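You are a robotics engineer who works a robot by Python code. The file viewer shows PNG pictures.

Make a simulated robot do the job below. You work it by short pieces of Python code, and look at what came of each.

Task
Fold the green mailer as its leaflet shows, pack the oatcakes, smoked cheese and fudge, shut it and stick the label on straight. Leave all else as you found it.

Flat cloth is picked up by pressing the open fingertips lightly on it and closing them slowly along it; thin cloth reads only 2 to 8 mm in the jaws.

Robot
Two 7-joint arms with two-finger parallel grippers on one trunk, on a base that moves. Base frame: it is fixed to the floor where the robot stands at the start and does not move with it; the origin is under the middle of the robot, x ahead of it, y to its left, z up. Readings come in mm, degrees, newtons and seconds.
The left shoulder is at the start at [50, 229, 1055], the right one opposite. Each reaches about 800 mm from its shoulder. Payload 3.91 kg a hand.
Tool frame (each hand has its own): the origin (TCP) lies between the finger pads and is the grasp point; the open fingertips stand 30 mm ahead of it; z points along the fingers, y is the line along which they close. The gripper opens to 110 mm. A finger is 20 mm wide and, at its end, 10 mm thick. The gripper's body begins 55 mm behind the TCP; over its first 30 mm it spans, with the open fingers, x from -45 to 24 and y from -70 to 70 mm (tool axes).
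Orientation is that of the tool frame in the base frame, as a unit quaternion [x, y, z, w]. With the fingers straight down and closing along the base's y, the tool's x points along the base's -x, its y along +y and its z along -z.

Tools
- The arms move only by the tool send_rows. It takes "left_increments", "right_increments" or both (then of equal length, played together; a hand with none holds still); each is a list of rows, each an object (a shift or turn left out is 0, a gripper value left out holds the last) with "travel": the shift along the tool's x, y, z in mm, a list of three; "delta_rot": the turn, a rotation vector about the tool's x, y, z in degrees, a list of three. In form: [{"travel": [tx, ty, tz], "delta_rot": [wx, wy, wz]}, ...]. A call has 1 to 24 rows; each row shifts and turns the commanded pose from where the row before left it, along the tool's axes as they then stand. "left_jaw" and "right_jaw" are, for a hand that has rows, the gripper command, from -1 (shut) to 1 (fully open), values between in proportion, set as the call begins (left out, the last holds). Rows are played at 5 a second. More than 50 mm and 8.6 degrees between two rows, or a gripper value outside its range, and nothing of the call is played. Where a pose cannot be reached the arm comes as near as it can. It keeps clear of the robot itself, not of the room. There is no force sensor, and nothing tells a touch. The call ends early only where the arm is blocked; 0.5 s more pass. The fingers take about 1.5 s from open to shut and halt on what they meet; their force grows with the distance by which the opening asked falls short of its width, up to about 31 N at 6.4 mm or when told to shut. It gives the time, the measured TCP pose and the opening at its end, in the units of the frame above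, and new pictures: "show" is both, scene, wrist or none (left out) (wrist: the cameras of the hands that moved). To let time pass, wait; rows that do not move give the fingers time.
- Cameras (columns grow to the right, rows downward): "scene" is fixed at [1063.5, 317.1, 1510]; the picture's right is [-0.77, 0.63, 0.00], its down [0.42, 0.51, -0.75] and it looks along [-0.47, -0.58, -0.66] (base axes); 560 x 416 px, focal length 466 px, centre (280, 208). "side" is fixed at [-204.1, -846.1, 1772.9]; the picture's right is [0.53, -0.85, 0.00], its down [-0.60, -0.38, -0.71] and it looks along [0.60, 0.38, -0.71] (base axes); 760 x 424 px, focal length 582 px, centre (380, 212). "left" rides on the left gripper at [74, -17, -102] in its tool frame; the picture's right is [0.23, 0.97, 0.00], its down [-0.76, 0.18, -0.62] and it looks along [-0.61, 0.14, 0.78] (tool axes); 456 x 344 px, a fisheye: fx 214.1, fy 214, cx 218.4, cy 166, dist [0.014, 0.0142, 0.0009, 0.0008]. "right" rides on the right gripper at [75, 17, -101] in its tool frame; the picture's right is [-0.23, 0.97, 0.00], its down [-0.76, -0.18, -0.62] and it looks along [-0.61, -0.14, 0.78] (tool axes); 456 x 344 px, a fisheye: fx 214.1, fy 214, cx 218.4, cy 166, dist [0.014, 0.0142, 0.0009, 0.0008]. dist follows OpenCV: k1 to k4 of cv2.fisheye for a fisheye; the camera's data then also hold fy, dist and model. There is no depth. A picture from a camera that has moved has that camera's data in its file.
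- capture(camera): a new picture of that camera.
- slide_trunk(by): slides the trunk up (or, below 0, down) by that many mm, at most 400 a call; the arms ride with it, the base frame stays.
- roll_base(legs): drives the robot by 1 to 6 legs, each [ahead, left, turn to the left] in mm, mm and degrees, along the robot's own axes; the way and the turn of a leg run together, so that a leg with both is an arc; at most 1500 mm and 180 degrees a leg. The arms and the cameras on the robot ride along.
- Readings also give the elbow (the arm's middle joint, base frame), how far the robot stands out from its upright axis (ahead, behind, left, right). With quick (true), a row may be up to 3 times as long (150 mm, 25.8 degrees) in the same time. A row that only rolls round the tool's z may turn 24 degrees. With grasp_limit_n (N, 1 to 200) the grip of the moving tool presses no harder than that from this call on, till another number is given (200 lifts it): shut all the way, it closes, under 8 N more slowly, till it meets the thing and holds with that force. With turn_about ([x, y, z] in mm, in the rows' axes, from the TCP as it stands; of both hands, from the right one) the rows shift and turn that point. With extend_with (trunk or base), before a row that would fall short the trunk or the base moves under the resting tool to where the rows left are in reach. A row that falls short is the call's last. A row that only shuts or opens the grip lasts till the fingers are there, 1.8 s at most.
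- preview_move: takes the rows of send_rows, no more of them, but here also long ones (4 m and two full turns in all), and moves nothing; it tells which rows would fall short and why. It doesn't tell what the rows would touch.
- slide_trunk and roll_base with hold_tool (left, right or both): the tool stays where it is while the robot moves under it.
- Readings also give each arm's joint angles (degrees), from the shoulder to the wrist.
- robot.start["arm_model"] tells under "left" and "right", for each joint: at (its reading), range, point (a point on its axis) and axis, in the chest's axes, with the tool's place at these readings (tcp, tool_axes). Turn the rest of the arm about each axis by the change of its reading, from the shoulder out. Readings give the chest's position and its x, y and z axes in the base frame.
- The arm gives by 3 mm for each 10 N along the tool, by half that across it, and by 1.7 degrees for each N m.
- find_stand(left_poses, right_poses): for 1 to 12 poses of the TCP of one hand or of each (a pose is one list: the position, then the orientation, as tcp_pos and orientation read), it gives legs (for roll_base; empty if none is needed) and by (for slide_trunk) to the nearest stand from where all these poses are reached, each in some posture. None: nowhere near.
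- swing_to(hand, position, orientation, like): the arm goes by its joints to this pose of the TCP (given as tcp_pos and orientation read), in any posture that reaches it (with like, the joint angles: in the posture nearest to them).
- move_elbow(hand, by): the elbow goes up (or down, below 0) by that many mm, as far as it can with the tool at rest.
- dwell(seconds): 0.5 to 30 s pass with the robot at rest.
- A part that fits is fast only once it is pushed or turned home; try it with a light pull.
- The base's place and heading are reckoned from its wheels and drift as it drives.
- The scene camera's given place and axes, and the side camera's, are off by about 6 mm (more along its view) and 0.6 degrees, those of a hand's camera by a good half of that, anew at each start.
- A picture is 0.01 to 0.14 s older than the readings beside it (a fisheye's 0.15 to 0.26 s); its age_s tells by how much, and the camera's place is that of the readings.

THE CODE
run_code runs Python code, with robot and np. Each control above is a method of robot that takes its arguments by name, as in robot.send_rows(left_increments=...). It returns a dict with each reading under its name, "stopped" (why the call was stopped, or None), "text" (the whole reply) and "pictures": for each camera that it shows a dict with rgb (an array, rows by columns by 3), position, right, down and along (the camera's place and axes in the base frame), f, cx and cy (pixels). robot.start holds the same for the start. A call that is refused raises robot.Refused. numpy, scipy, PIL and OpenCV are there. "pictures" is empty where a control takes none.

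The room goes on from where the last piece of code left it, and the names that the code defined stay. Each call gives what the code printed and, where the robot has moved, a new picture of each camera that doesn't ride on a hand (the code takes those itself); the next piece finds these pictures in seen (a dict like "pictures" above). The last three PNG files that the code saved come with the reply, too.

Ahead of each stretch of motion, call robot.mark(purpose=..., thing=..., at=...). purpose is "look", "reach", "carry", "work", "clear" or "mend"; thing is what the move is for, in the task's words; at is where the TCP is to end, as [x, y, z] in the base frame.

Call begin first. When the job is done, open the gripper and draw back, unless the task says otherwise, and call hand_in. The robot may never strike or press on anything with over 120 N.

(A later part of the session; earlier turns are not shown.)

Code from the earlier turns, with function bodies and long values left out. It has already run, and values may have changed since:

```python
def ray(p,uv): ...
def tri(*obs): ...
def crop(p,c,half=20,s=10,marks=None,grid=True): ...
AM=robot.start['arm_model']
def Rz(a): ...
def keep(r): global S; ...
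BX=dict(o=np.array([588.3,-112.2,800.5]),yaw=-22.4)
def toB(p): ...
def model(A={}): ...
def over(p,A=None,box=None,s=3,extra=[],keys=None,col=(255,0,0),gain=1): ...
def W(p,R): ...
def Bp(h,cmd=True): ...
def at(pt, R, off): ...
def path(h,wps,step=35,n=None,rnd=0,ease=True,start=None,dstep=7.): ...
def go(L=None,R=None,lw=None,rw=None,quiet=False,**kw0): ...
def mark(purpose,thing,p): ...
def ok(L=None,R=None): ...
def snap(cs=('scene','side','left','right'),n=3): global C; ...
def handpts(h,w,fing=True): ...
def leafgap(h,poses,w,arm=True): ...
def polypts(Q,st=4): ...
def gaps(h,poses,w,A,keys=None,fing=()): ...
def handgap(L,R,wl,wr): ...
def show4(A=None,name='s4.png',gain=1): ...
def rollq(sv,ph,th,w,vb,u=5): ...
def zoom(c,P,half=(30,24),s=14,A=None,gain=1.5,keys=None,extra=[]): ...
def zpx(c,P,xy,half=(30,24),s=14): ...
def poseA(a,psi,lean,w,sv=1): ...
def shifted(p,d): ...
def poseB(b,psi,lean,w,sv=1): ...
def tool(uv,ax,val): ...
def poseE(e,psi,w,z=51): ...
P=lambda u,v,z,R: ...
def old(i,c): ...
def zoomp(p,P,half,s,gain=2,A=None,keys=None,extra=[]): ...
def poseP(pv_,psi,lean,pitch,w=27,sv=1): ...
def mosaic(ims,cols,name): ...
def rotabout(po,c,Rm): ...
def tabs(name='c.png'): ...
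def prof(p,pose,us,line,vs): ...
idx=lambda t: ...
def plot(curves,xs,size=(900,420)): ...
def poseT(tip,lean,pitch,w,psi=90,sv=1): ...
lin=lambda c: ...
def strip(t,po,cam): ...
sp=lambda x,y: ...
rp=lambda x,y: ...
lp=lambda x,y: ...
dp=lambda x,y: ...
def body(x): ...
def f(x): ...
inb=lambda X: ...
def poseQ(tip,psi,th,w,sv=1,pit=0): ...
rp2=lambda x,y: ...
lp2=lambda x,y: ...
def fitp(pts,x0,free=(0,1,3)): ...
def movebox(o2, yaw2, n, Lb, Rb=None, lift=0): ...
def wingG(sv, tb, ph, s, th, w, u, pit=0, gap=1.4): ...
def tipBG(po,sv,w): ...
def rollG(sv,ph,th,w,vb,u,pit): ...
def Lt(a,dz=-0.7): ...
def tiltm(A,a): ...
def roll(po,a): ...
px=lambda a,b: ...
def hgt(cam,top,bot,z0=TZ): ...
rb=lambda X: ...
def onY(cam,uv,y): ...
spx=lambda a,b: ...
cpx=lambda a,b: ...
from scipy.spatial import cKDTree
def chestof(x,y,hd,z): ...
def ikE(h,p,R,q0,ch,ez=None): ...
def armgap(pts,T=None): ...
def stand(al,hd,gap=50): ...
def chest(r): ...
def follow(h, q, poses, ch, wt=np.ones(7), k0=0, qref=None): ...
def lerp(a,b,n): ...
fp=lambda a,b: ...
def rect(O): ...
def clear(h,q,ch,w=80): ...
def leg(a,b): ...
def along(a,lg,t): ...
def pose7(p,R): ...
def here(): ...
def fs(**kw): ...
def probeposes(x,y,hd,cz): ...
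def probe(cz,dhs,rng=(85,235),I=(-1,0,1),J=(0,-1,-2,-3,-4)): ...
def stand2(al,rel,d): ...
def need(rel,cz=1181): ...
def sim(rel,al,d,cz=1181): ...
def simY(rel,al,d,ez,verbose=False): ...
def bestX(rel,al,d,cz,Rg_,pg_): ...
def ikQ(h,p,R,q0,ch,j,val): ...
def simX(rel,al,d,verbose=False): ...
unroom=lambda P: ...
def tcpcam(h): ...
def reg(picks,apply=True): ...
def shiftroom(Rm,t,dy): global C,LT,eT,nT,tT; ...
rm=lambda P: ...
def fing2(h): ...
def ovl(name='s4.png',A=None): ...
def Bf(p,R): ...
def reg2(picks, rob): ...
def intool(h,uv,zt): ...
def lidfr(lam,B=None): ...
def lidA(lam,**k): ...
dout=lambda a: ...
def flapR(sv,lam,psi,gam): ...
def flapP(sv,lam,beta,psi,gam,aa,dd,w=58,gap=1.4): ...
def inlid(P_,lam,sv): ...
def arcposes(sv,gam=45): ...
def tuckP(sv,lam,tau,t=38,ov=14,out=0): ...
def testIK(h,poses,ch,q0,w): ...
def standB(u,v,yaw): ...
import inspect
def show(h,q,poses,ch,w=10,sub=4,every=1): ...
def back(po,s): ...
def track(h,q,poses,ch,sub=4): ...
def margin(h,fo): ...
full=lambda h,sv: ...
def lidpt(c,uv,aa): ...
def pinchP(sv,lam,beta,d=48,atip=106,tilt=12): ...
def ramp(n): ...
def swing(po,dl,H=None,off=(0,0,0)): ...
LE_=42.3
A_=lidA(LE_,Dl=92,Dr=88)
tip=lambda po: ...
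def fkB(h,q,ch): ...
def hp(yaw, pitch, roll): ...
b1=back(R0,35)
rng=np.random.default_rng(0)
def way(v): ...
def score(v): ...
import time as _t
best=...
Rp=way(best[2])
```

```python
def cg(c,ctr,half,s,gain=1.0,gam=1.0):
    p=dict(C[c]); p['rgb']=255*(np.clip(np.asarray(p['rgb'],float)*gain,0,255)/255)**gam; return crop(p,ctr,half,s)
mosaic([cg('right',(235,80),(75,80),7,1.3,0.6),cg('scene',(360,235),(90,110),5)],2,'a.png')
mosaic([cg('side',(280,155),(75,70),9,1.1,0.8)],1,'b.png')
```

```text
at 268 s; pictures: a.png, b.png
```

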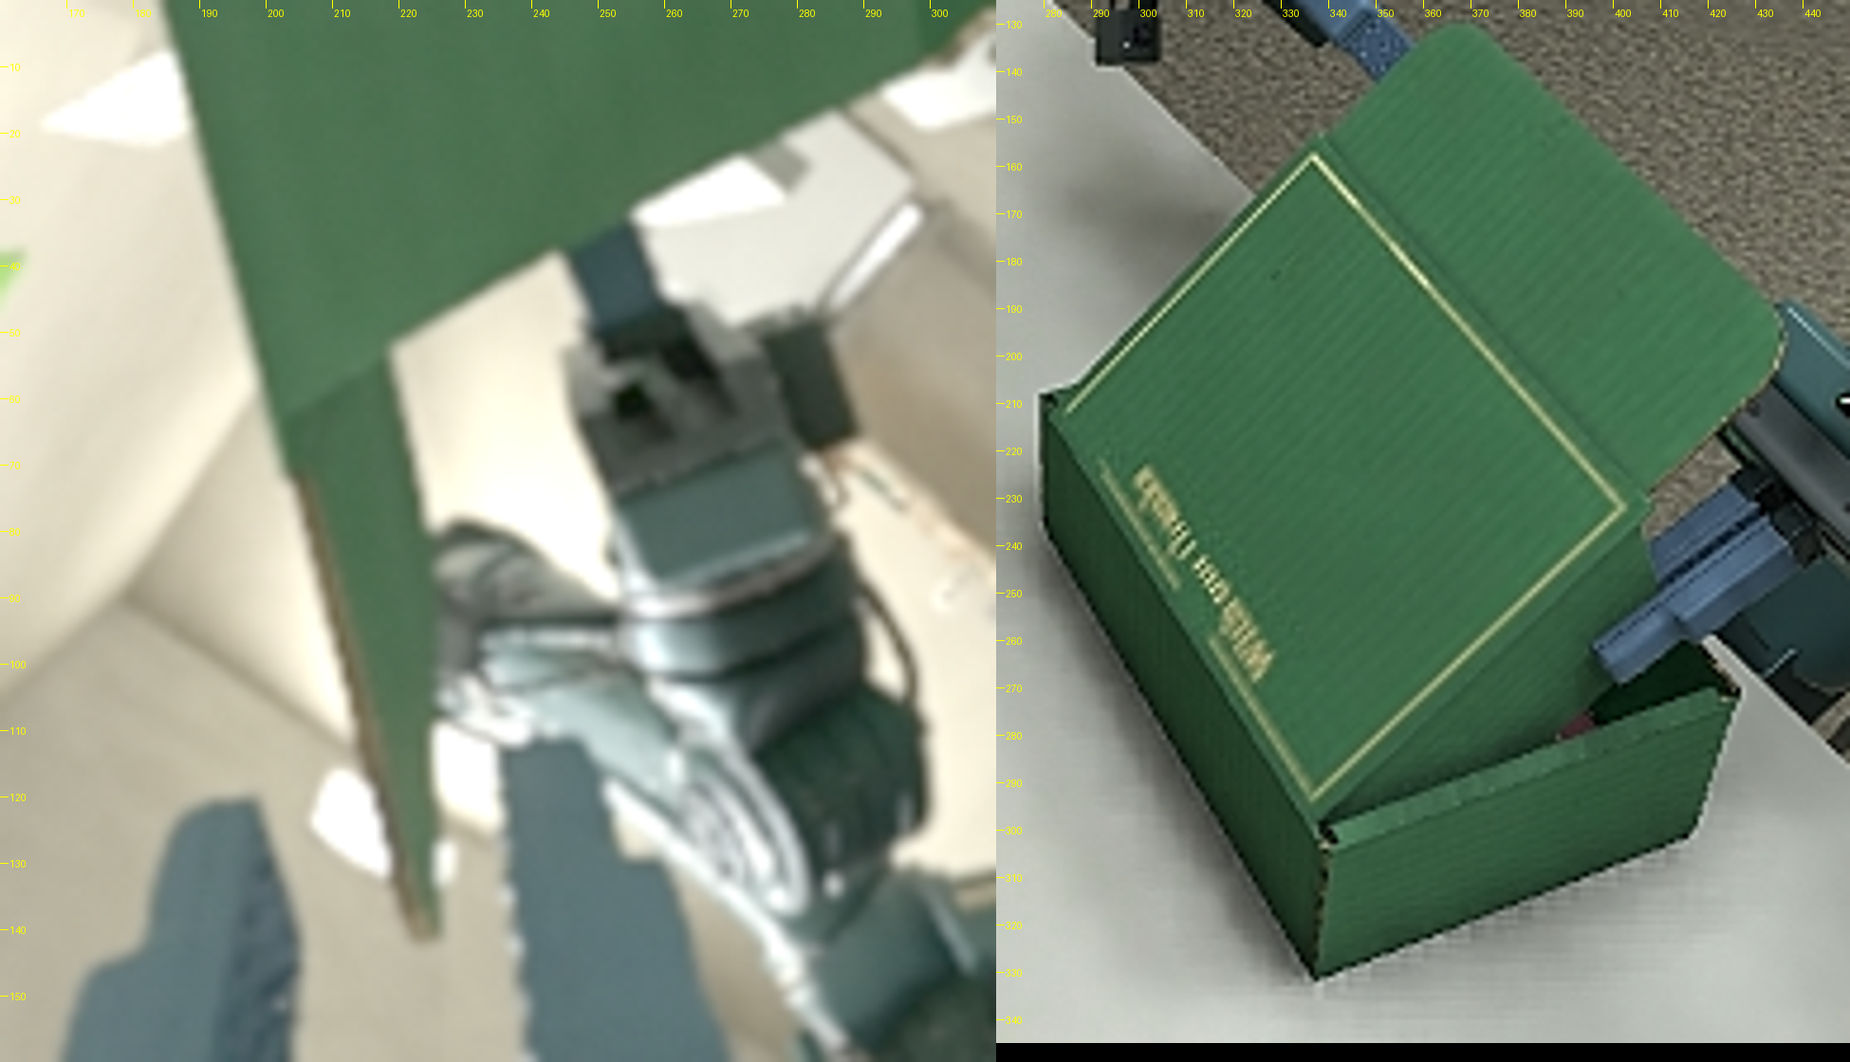

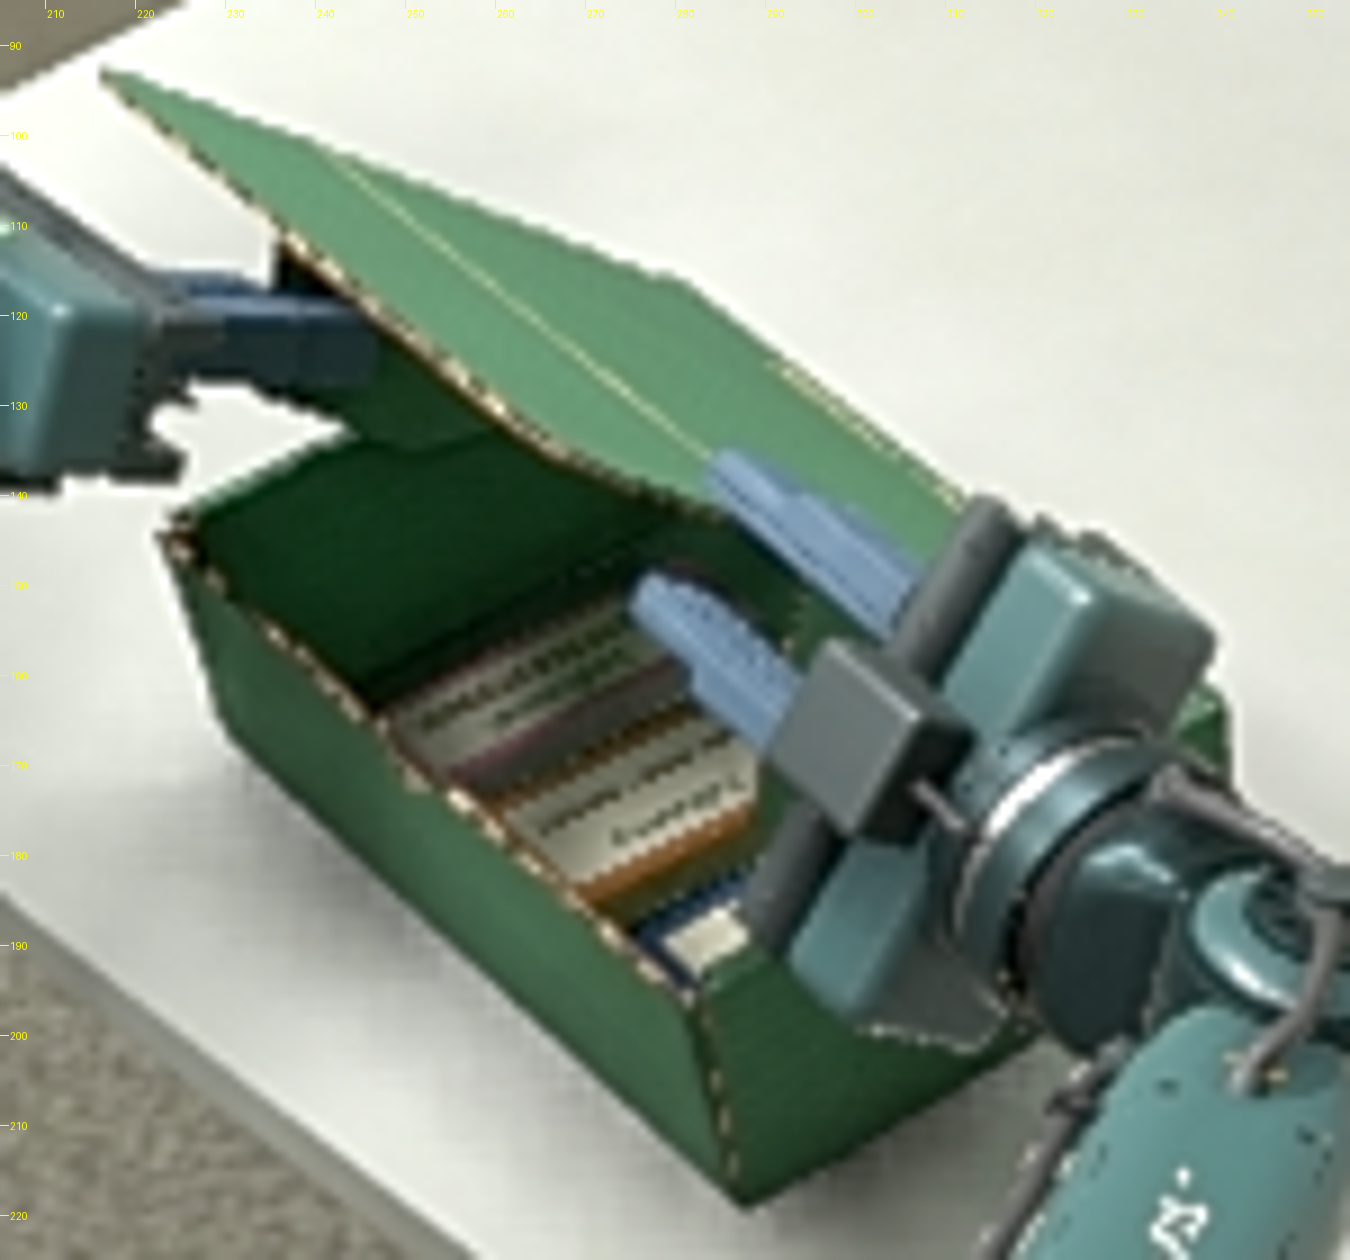

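```python
pts=[('scene',(337.6,331.2),(82.9,127.4,-2.8)),('scene',(416.8,301.3),(-82.9,127.4,-2.8)),('scene',(279.8,236.8),(82.9,-127.4,-2.8)),('side',(288,219.6),(-82.9,-127.4,-2.8)),('side',(230.2,167),(-82.9,127.4,-2.8))]
x=fitp(pts,[*BX['o'],BX['yaw'],0,0]); print(toB(x[:3]),x[3]-BX['yaw'])
BX['o']=np.array(x[:3]); BX['yaw']=x[3]
def onv(c,uv,vv):
    o=toB(C[c]['position']); d=Rz(-BX['yaw'])@ray(C[c],uv); return o+d*(vv-o[1])/d[1]
H_,a_,n_=lidfr(LE_); print(H_)
for c,uv,vv in [('scene',(339.6,302.5),123),('scene',(279.2,208.3),-123),('scene',(426.6,270),123),('side',(281.5,195),-123),('side',(222.7,144.5),123),('scene',(407,229.5),114),('scene',(338.3,153),-114),('right',(202.3,72.5),-115),('right',(205.8,71.5),-110),('right',(201.5,63),-115),('right',(187,8),-115),('right',(217,120),-110),('right',(224,141.5),-98),('right',(286,16.8),-118),('right',(224.5,80),114)]:
    P_=onv(c,uv,vv); print(c,uv,P_,'a,n',round((P_-H_)@a_,1),round((P_-H_)@n_,1))
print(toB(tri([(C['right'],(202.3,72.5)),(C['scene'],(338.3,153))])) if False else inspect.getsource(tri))
```

```text
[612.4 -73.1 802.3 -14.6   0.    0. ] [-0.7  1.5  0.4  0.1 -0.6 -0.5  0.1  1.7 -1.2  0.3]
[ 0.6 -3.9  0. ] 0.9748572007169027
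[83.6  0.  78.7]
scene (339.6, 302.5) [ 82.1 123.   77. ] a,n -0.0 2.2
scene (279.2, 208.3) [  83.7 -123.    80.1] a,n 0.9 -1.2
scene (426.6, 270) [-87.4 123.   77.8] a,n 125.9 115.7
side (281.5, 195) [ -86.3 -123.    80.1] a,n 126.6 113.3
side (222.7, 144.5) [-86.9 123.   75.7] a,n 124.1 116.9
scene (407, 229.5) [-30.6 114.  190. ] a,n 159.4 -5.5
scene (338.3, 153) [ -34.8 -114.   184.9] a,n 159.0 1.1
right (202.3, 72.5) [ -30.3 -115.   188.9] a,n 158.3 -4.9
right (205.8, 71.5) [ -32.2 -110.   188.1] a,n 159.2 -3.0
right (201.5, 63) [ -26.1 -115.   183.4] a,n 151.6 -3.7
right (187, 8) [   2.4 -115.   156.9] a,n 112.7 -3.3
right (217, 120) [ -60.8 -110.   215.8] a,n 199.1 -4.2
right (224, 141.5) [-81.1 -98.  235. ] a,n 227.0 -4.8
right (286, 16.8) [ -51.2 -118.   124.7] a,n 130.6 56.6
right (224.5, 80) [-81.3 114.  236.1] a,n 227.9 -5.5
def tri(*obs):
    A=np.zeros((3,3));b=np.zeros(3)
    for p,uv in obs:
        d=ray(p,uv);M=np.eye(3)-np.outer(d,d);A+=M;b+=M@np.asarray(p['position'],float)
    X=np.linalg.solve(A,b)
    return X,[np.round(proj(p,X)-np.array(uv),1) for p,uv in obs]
at 268 s; pictures: none, as the robot has not moved
```

```python
def tuckP(sv,lam,tau,t=40,ov=14,out=0,da=0):
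    H_,a,n=lidfr(lam); tr=np.radians(tau); d=np.cos(tr)*a+np.sin(tr)*n; z=np.array([0,-sv,0.]); x=-d
    R=np.array([x,np.cross(z,x),z]).T; return at(H_+(159+da)*a+t*d+[0,sv*(110-ov+out),0],R,(0,0,30))
LE_=43.4; A_=lidA(LE_,Dl=92,Dr=86)
t0=tuckP(-1,LE_,0); Rp=path('right',[tuckP(-1,LE_,0,out=22),t0],n=4)
assert ok(None,Rp)
go(None,Rp)
go(None,[Bp('right')],rw=0)
snap(); show4(A_)
```

```text
4 rows: every row is in reach
left at [-52.  110.8 131.6] err [ 0.4  1.1 -0.1] rot [ 0.4  0.1 -0.1] w 2.6 q [  97.   34. -112.  135. -157.   92.  114.]
right at [ -60.7 -128.2  215.4] err [ 0.3 -2.2 -0. ] rot [ 0.2 -0.  -0.2] w 23.8 q [  90.   64. -104.  105.    8.   50.   25.]
t 269.4 stopped None chest [135.8, 59.3, 1096.5]
left at [-51.8 111.1 131.7] err [ 0.7  1.4 -0. ] rot [0.4 0.2 0.3] w 2.6 q [  97.   34. -112.  135. -157.   93.  114.]
right at [ -61.2 -128.1  214.9] err [-0.2 -2.1 -0.5] rot [-0.1  0.1  0.1] w 2.1 q [  90.   64. -105.  105.    8.   51.   25.]
t 271.1 stopped None chest [135.9, 59.3, 1096.5]
at 271 s; pictures: scene, side, s4.png
```

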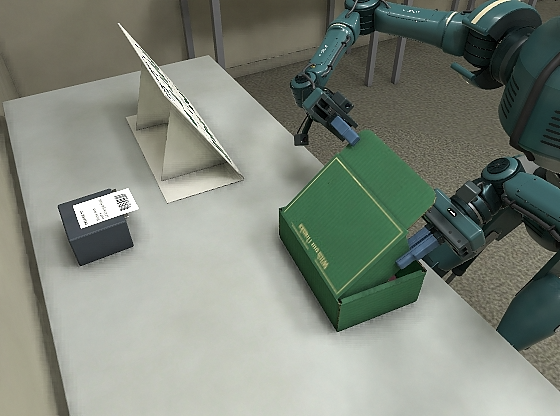

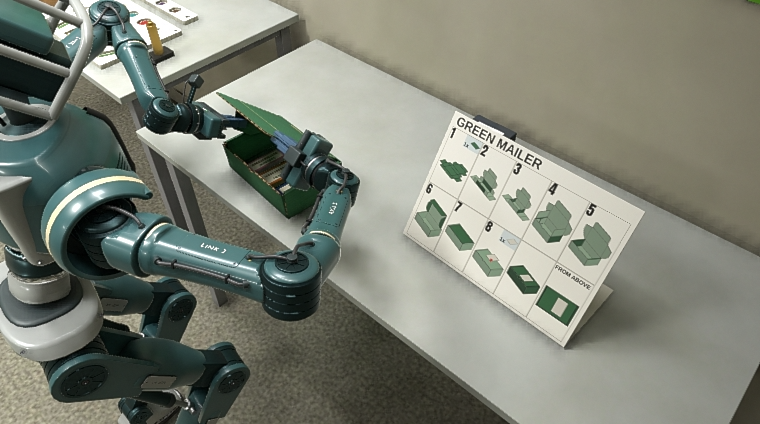

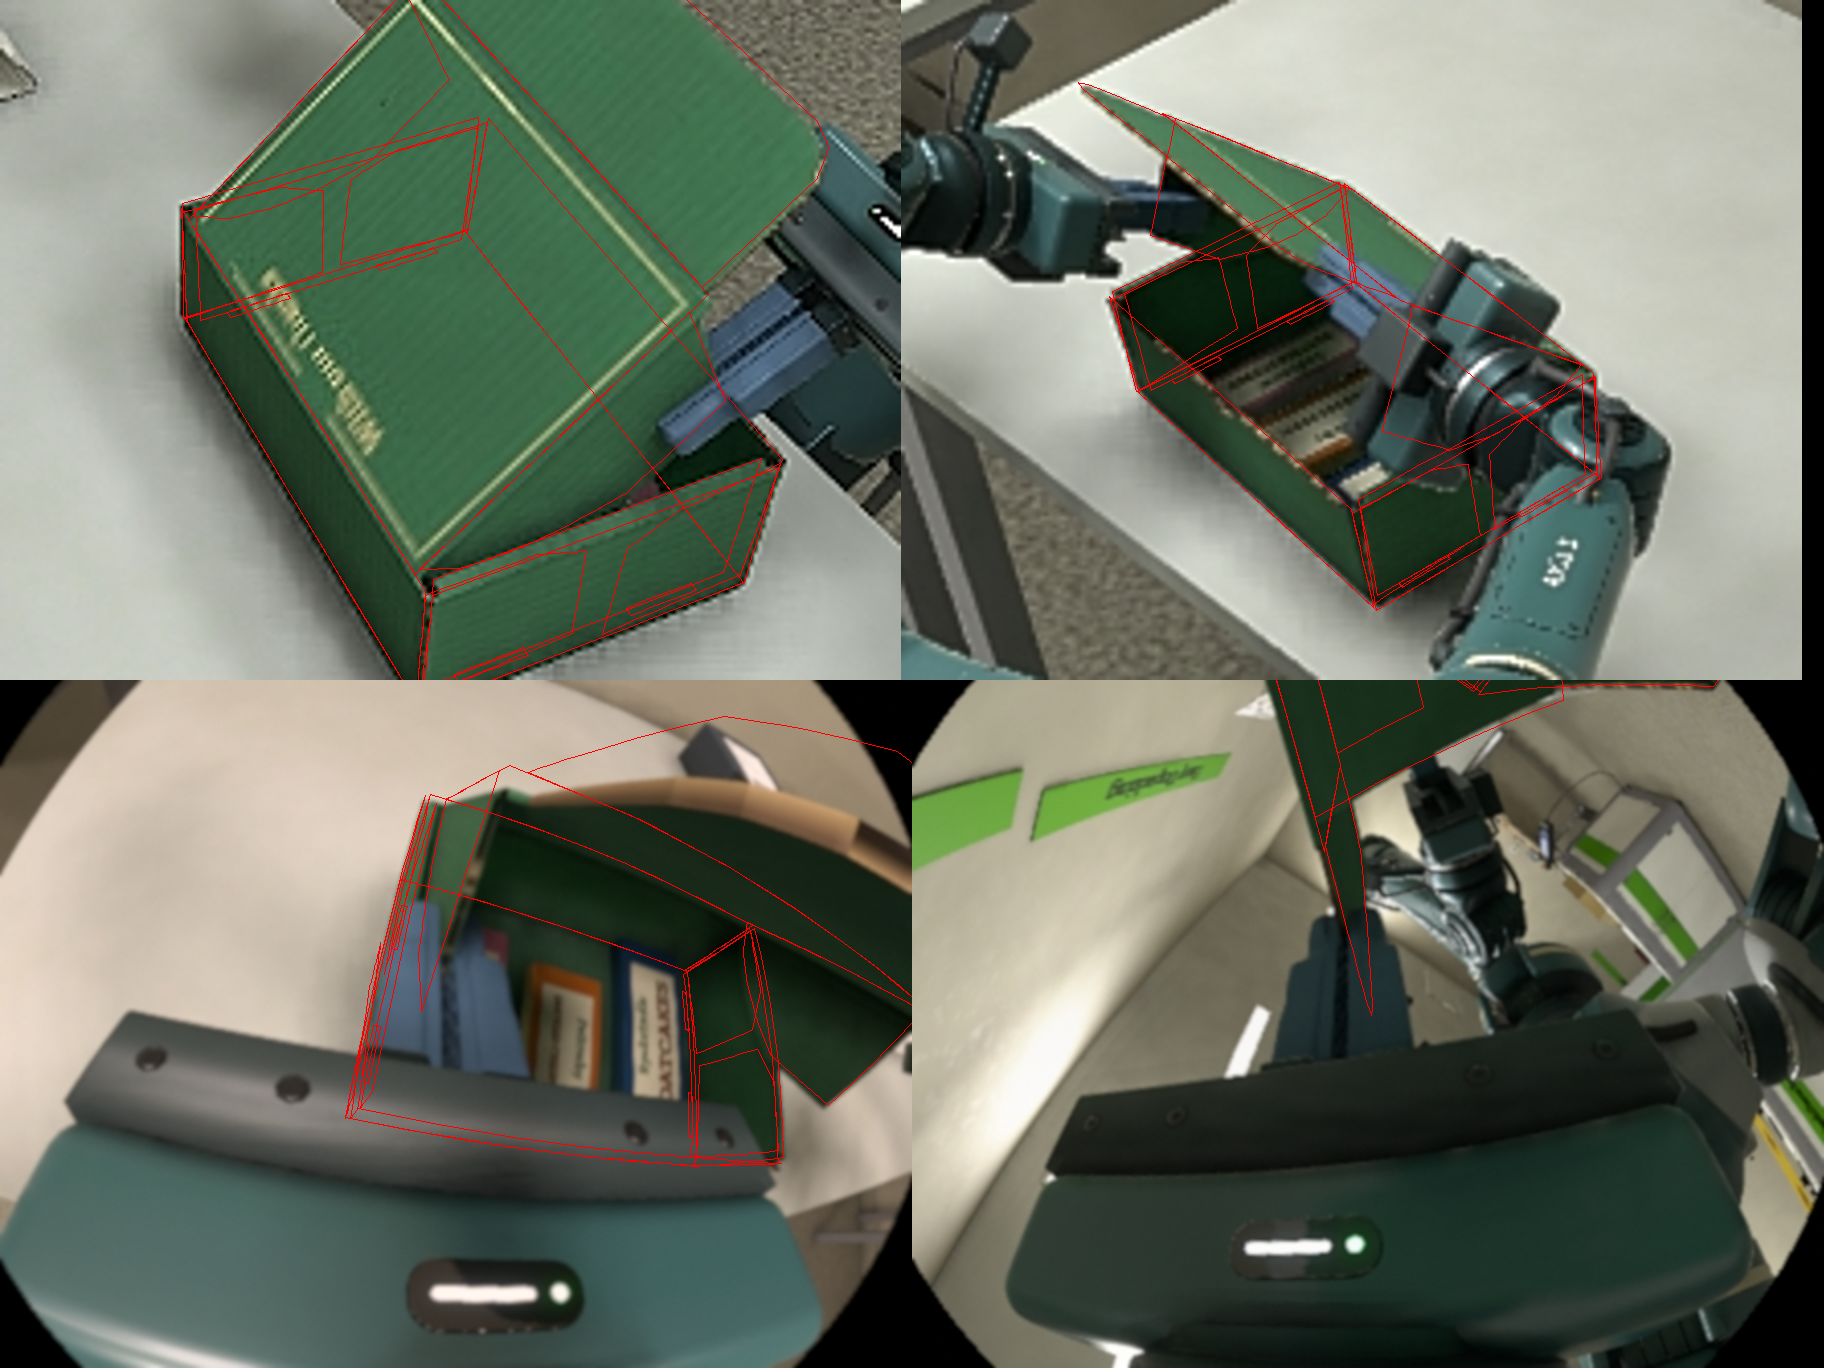

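```python
L0=Bp('left'); b1=back(L0,35); ch=chest(S); q0=np.array(S['left_joint angles'])
mark('clear','green mailer: left dust flap',b1[0])
go([L0],lw=24)
snap(('scene','left')); mosaic([over(C['scene'],A_,(270,120,450,340),4),over(C['left'],None,(130,30,330,210),5,gain=1.8)],2,'a.png')
mm=model(A_); TB=cKDTree(np.vstack([polypts(mm[k]) for k in['F','lid','tuck','Dl','Sl','Il']])); HQ=handpts('left',24)[::3]
wait=at((-62,168,165),hp(-52,50,0),(0,0,30))
def wayL(v):
    m1=at(tip(b1)+[v[0],v[1],v[2]],hp(v[3],v[4],v[5]),(0,0,30))
    return path('left',[b1,m1,wait],step=28,rnd=10,dstep=8)
def scoreL(v):
    Lp=wayL(v); fo=follow('left',q0,[W(*x) for x in Lp],ch); rg=AM['left']['rg']; Qs=np.array([f_[0] for f_ in fo[2:]])
    mg=np.minimum(Qs-rg[:,0],rg[:,1]-Qs).min(0); g=min(TB.query(HQ@R.T+p)[0].min() for p,R in Lp[2:]); dq=np.abs(np.diff(Qs,axis=0)).max()
    return len(Lp)*0.5+3*np.maximum(0,np.array([8,8,10,3,12,8,8])-mg).sum()+2*max(0,14-g)+0.5*max(0,dq-14)+max(f_[2] for f_ in fo),(len(Lp),np.round(mg),round(g),round(dq),np.round(Qs[-1]))
v0=np.array([18,44,-14,-12,45,-5.]); best=(*scoreL(v0),v0); print(best); t_=_t.time()
while _t.time()-t_<12:
    v=best[2]+rng.normal(size=6)*np.array([8,8,8,5,5,6])*rng.uniform(0.3,1.2); s=scoreL(v)
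    if s[0]<best[0]: best=(*s,v)
print(best); Lp=wayL(best[2]); print(np.array([tip(p) for p in Lp]).round()); print(ok(Lp))
```

```text
left at [-52.8 109.2 130.1] err [-0.4 -0.5 -1.6] rot [0.4 0.2 0. ] w 24.3 q [  96.   34. -112.  135. -157.   93.  114.]
right at [ -61.  -128.4  215.3] err [ 0.1 -2.4 -0.1] rot [ 0.  0. -0.] w 2.1 q [  90.   64. -105.  105.    8.   51.   25.]
t 271.9 stopped None chest [136.1, 59.3, 1096.5]
(np.float64(32.5156695131492), (11, array([51., 67., 33.,  3., 16., 32., 66.]), 1, 15, array([ 119.,   70., -113.,  129.,  -85.,   47.,    7.])), array([ 18.,  44., -14., -12.,  45.,  -5.]))
(np.float64(7.851579727397937), (13, array([60., 64., 41.,  3., 22., 20., 59.]), 15, 15, array([ 110.,   71., -104.,  129.,  -87.,   50.,    7.])), array([ 2.1, 72.4,  7.7, 11.5, 44.6, -2.3]))
[[-38. 110. 124.]
 [-56. 119. 135.]
 [-55. 148. 138.]
 [-55. 176. 141.]
 [-54. 180. 144.]
 [-54. 178. 147.]
 [-54. 176. 150.]
 [-55. 174. 153.]
 [-56. 173. 155.]
 [-57. 171. 158.]
 [-59. 170. 161.]
 [-61. 168. 164.]
 [-62. 168. 165.]]
13 rows: every row is in reach
True
at 272 s; pictures: scene, side, a.png
```

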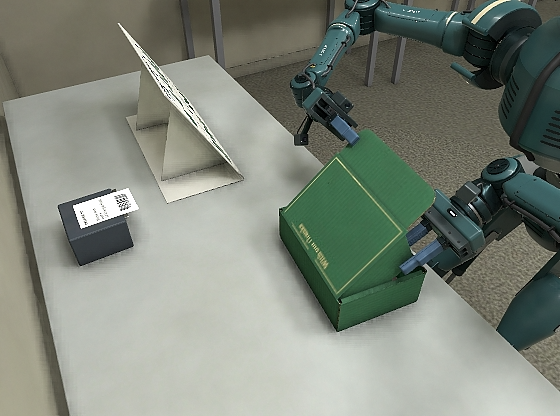

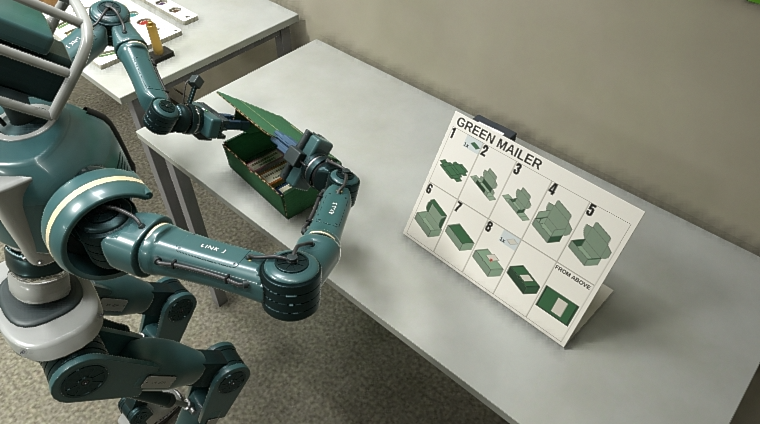

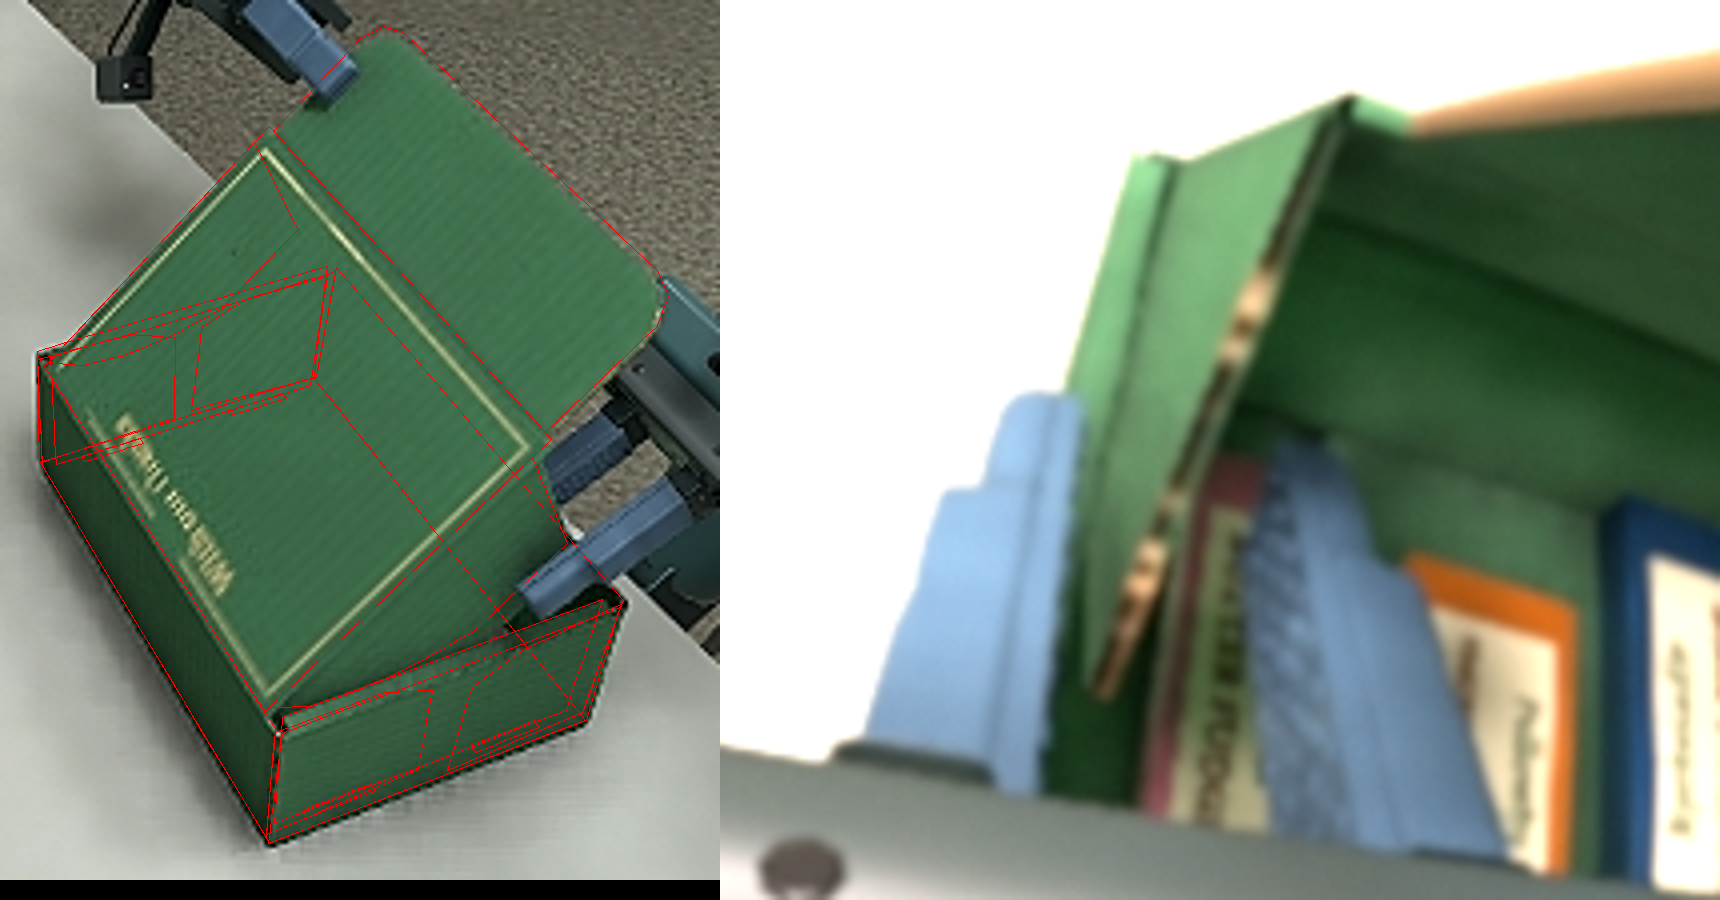

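```python
TE=99; ts=ramp(16); LT_=[(LE_-7*t,TE*t) for t in ts]
Rp=[Bp('right')]*7+[tuckP(-1,l,t) for l,t in LT_]; Lp2=Lp+[Lp[-1]]*(len(Rp)-len(Lp))
for i in range(7,len(Rp),2):
    l,t=LT_[i-7]; print(i,gaps('left',[Lp2[i-1]],24,lidA(l,tuck=t,Dl=86),keys=['tuck','lid','Dl']),gaps('right',[Rp[i]],3,lidA(l,tuck=t,Dr=86),keys=['Sr','F','lid','Dr']),end=' | ')
assert ok(Lp2,Rp)
mark('work','green mailer: bend in the tuck flap',Rp[-1][0])
go(Lp2,Rp)
LE_=LT_[-1][0]; A_=lidA(LE_,Dl=87,Dr=87,tuck=TE); snap(); show4(A_)
```

```text
7 {} {} | 9 {} {} | 11 {} {} | 13 {} {} | 15 {} {} | 17 {} {} | 19 {} {} | 21 {} {} | 23 rows: every row is in reach
left at [-73.4 183.3 188.5] err [0.5 0.1 0.5] rot [ 0.   0.1 -0.1] w 24.3 q [ 108.   71. -102.  129.  -86.   51.    7.]
right at [ -63.4 -127.3  138.9] err [-0.6 -1.3  1.4] rot [ 0.1  0.3 -0.3] w 2.0 q [ 64.  61. -85. 100.  -3.  52. -82.]
t 277.1 stopped None chest [135.9, 59.0, 1095.7]
at 277 s; pictures: scene, side, s4.png
```

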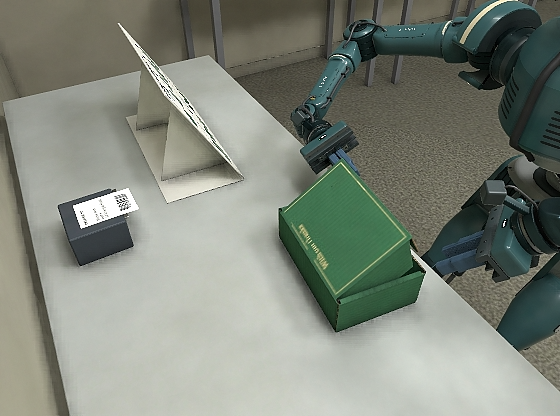

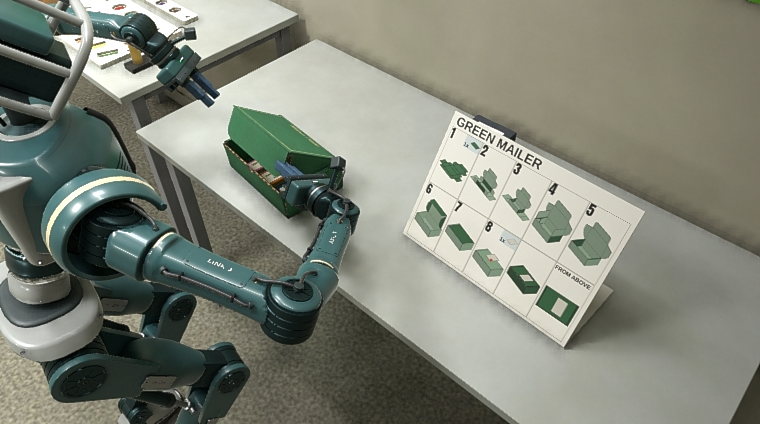

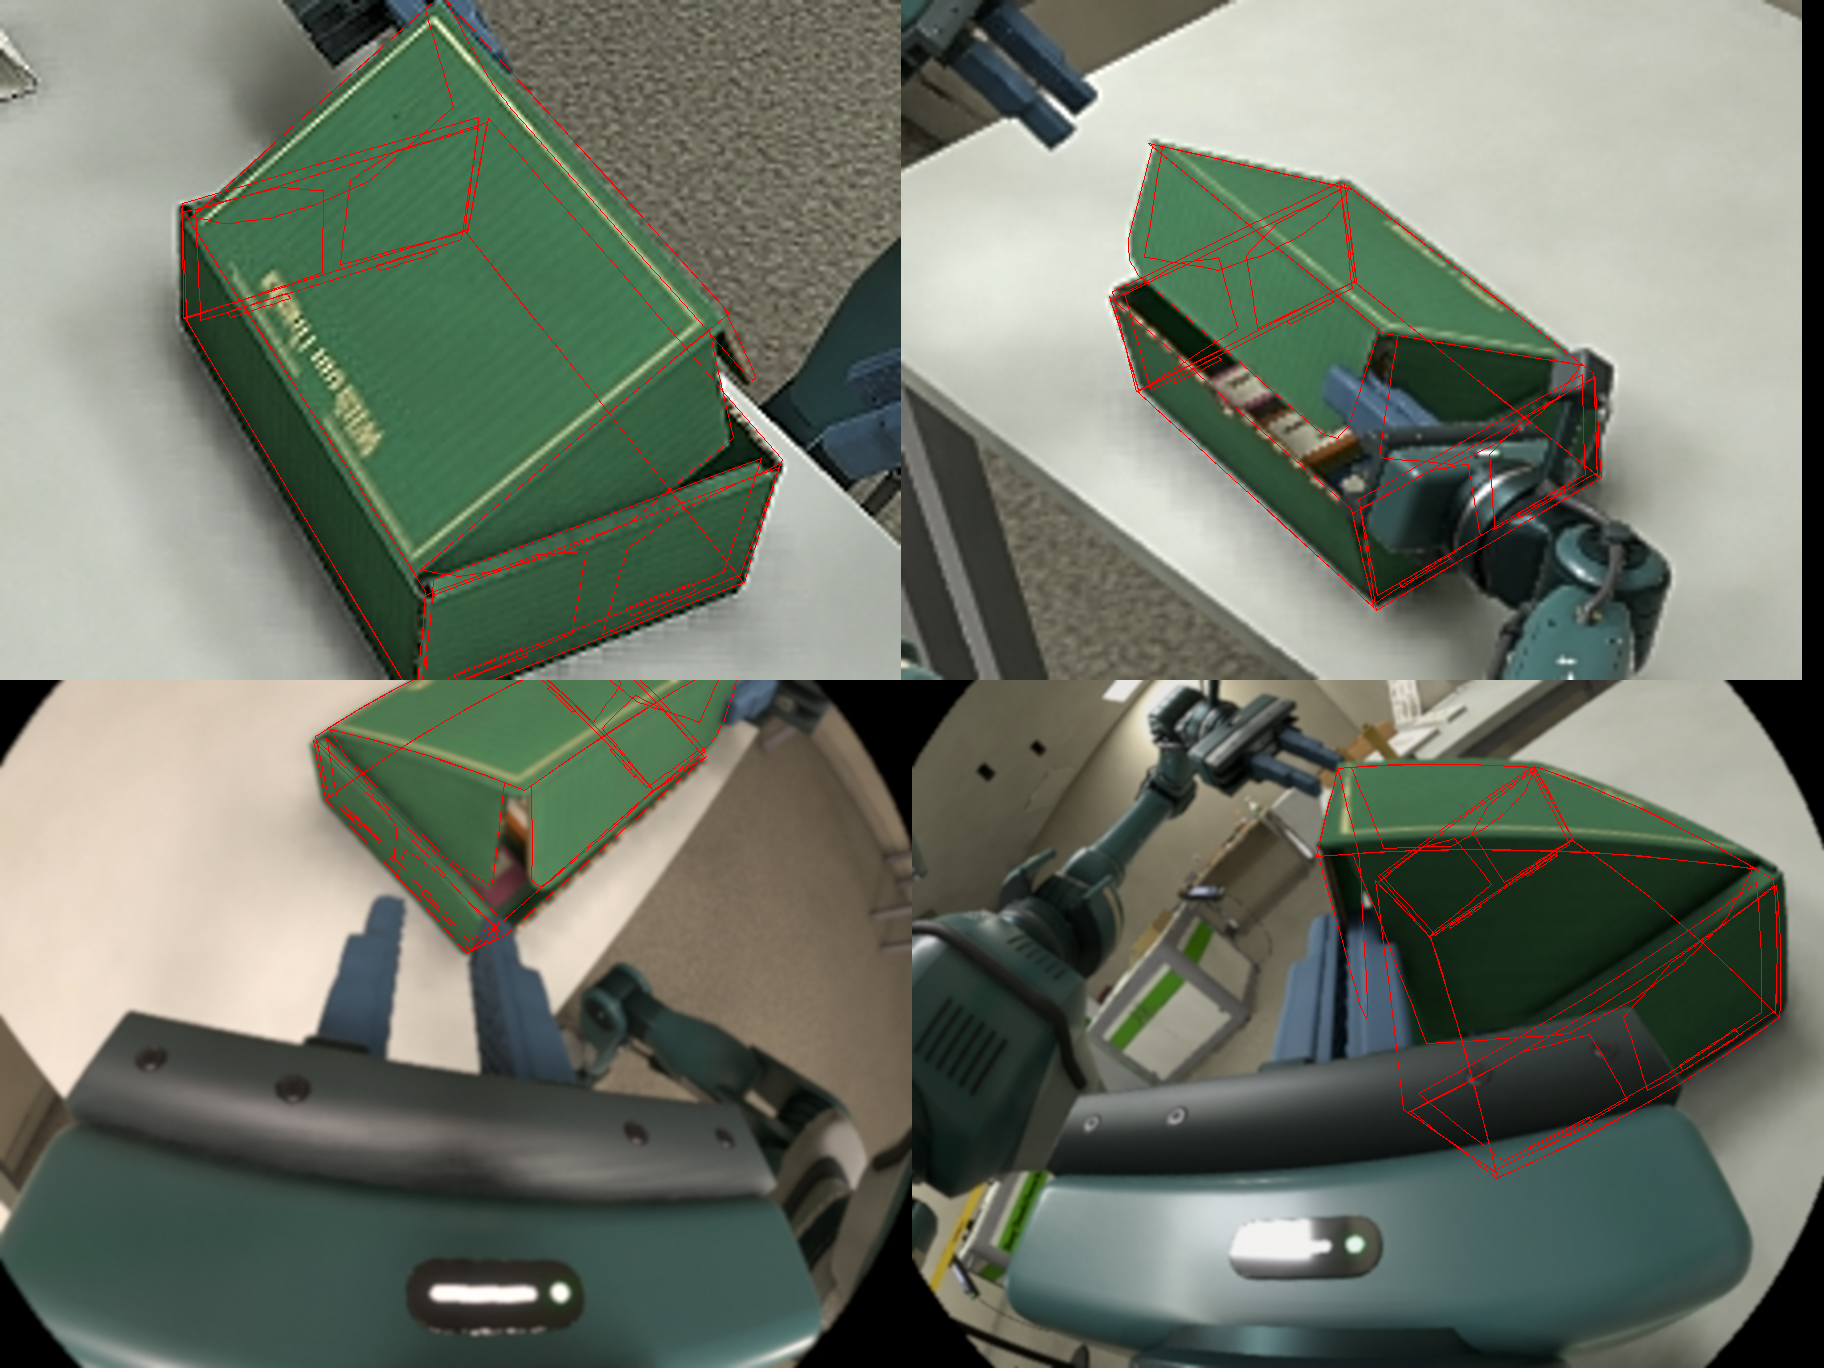

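```python
Rp=[tuckP(-1,LE_+(27.5-LE_)*t,TE+0.7*t) for t in ramp(4)]
assert ok(None,Rp)
mark('work','green mailer: tuck into the front wall',tuckP(-1,22,99)[0])
go(None,Rp); LE_=27.5; TE=99.7
A_=lidA(LE_,Dl=87,Dr=87,tuck=TE); snap()
mosaic([cg('left',(300,70),(85,70),6,1.1,0.8),cg('side',(265,170),(50,55),8,1.1,0.8),over(C['left'],A_,(215,0,385,140),6,keys=['F','tuck','lid']),over(C['side'],A_,(215,115,315,225),8,keys=['F','tuck','lid'])],2,'a.png')
```

```text
4 rows: every row is in reach
left at [-73.4 183.3 188.4] err [0.4 0.1 0.4] rot [ 0.   0.1 -0.1] w 24.3 q [ 108.   72. -102.  129.  -86.   51.    7.]
right at [ -69.2 -127.6  113.4] err [ 0.5 -1.6 -0.6] rot [ 0.2  0.3 -0.2] w 2.0 q [ 59.  61. -83.  99.  -4.  52. -94.]
t 278.3 stopped None chest [135.9, 58.9, 1095.7]
at 278 s; pictures: scene, side, a.png
```

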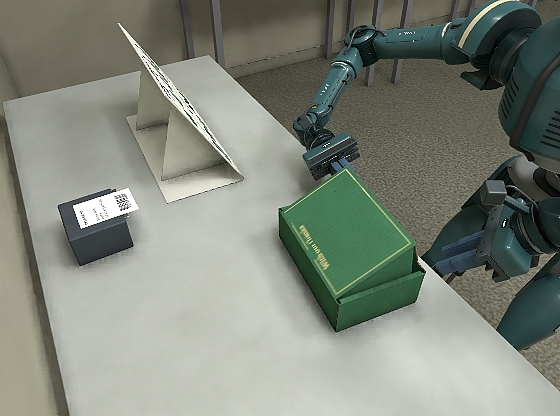

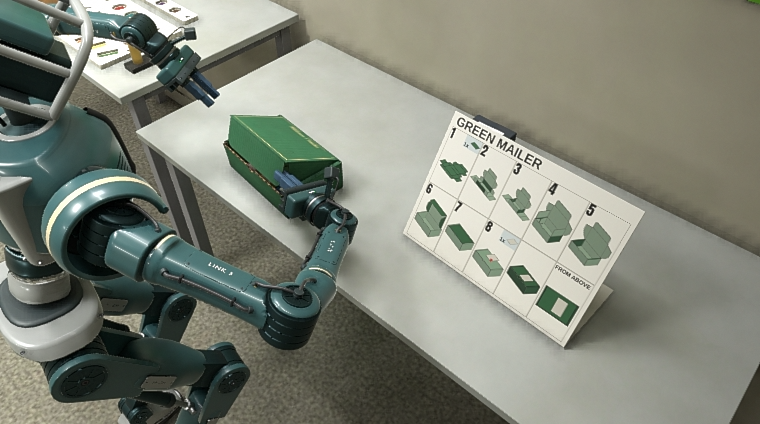

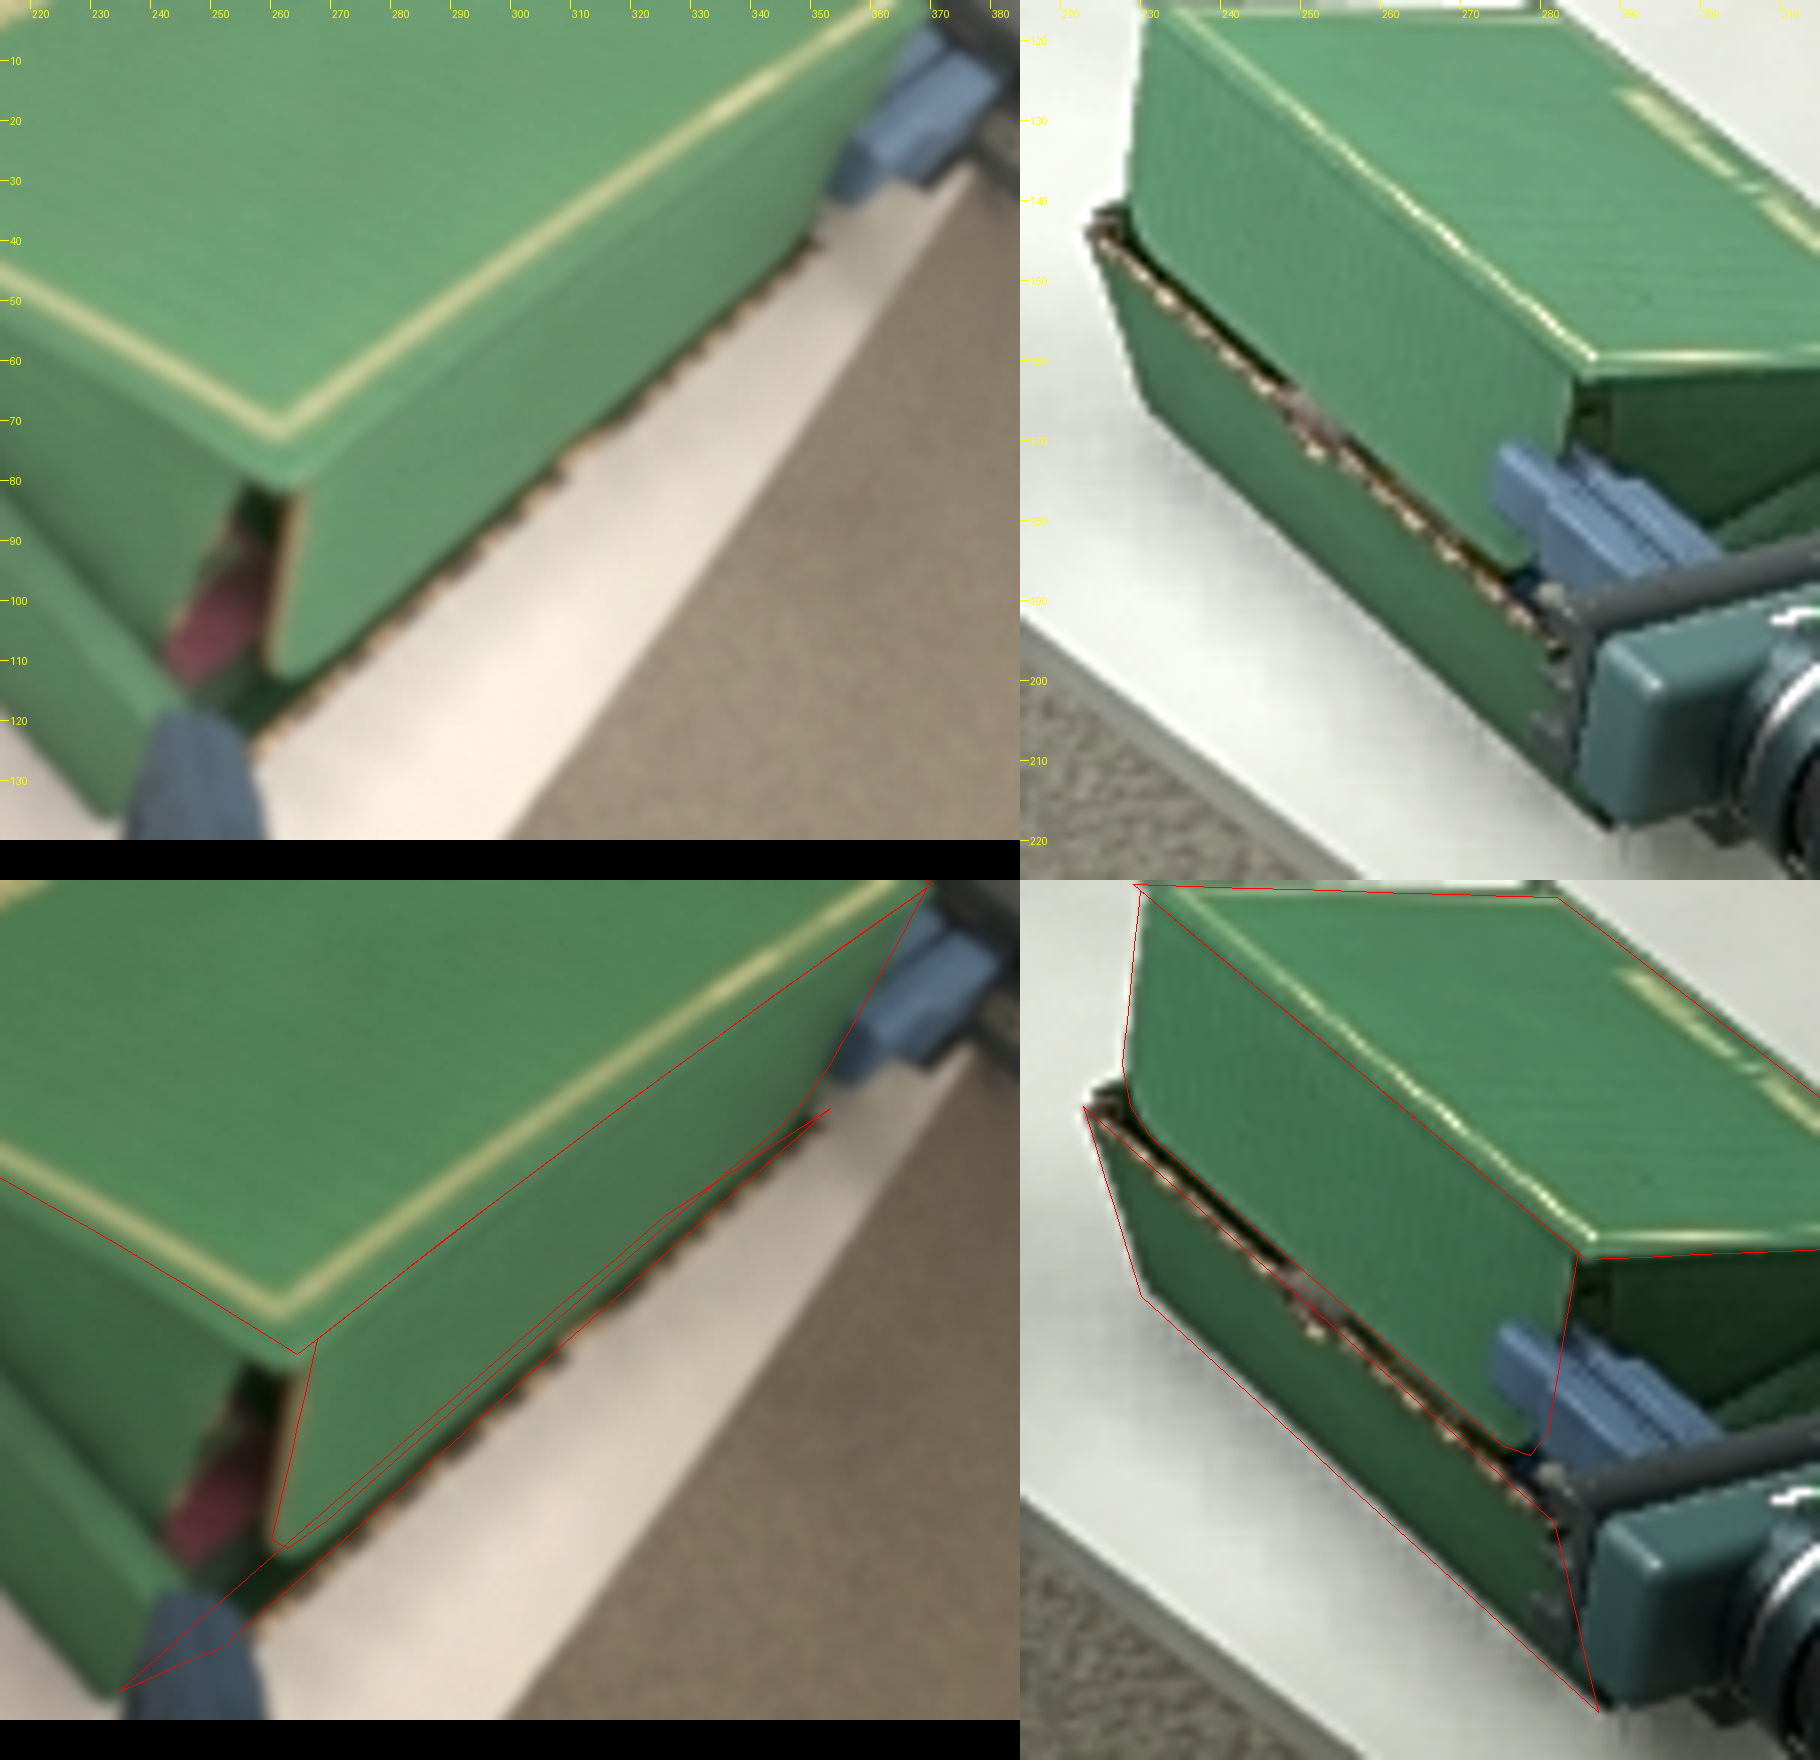

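```python
LI=22.0
Rp=[tuckP(-1,l,t) for l,t in((26.3,99.7),(24.4,99.5),(22.8,98.3),(LI,97))]
def pressP(lam,aa,v,R,gap=0.):
    H_,a,n=lidfr(lam); cs=np.array([[x,y,30.] for x in(-10,10) for y in(-10,10)])@R.T
    k=np.argmax(cs@n); wt=np.exp((cs@n-(cs@n).max())/2); ref=wt@cs/wt.sum()
    p=H_+aa*a+[0,v,0]-ref; return p-n*(((cs[k]+p-H_)@n)+1.4+gap),R
Rl=hp(-62,62,0)
Lp=path('left',[pressP(LI,140,95,Rl,40),pressP(LI,140,10,Rl,22),pressP(LI,140,5,Rl,1.0)],step=32,rnd=14)
print(len(Lp),np.array([tip(p) for p in Lp]).round(),gaps('left',Lp[:-1],0,lidA(LI+3,tuck=99),keys=['lid','tuck'],fing=(1,-1)),handgap(Lp,Rp,24,3))
fin=[pressP(l,140,5,Rl,0) for l in(15,8,0)]
print(ok(Lp+fin,Rp))
fo=follow('left',S['left_joint angles'],[W(*x) for x in Lp+fin],chest(S)); print(np.round(fo[-4][0]),np.round(fo[-1][0]),margin('left',fo))
```

```text
8 [[-55. 156. 166.]
 [-42. 133. 169.]
 [-29. 110. 172.]
 [-20.  85. 173.]
 [-21.  58. 168.]
 [-23.  30. 162.]
 [-28.   6. 151.]
 [-33.   2. 138.]] {'lid': (9, 6), 'tuck': (20, 6)} 88
11 rows: every row is in reach
True
[ 107.   31. -103.  108.  -85.   55.   16.] [ 103.   30. -107.  113.  -95.   50.   24.] (array([ 61.,  53.,  40.,  17.,  69.,  54., 148.]), np.float64(0.0))
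at 278 s; pictures: scene, side
```

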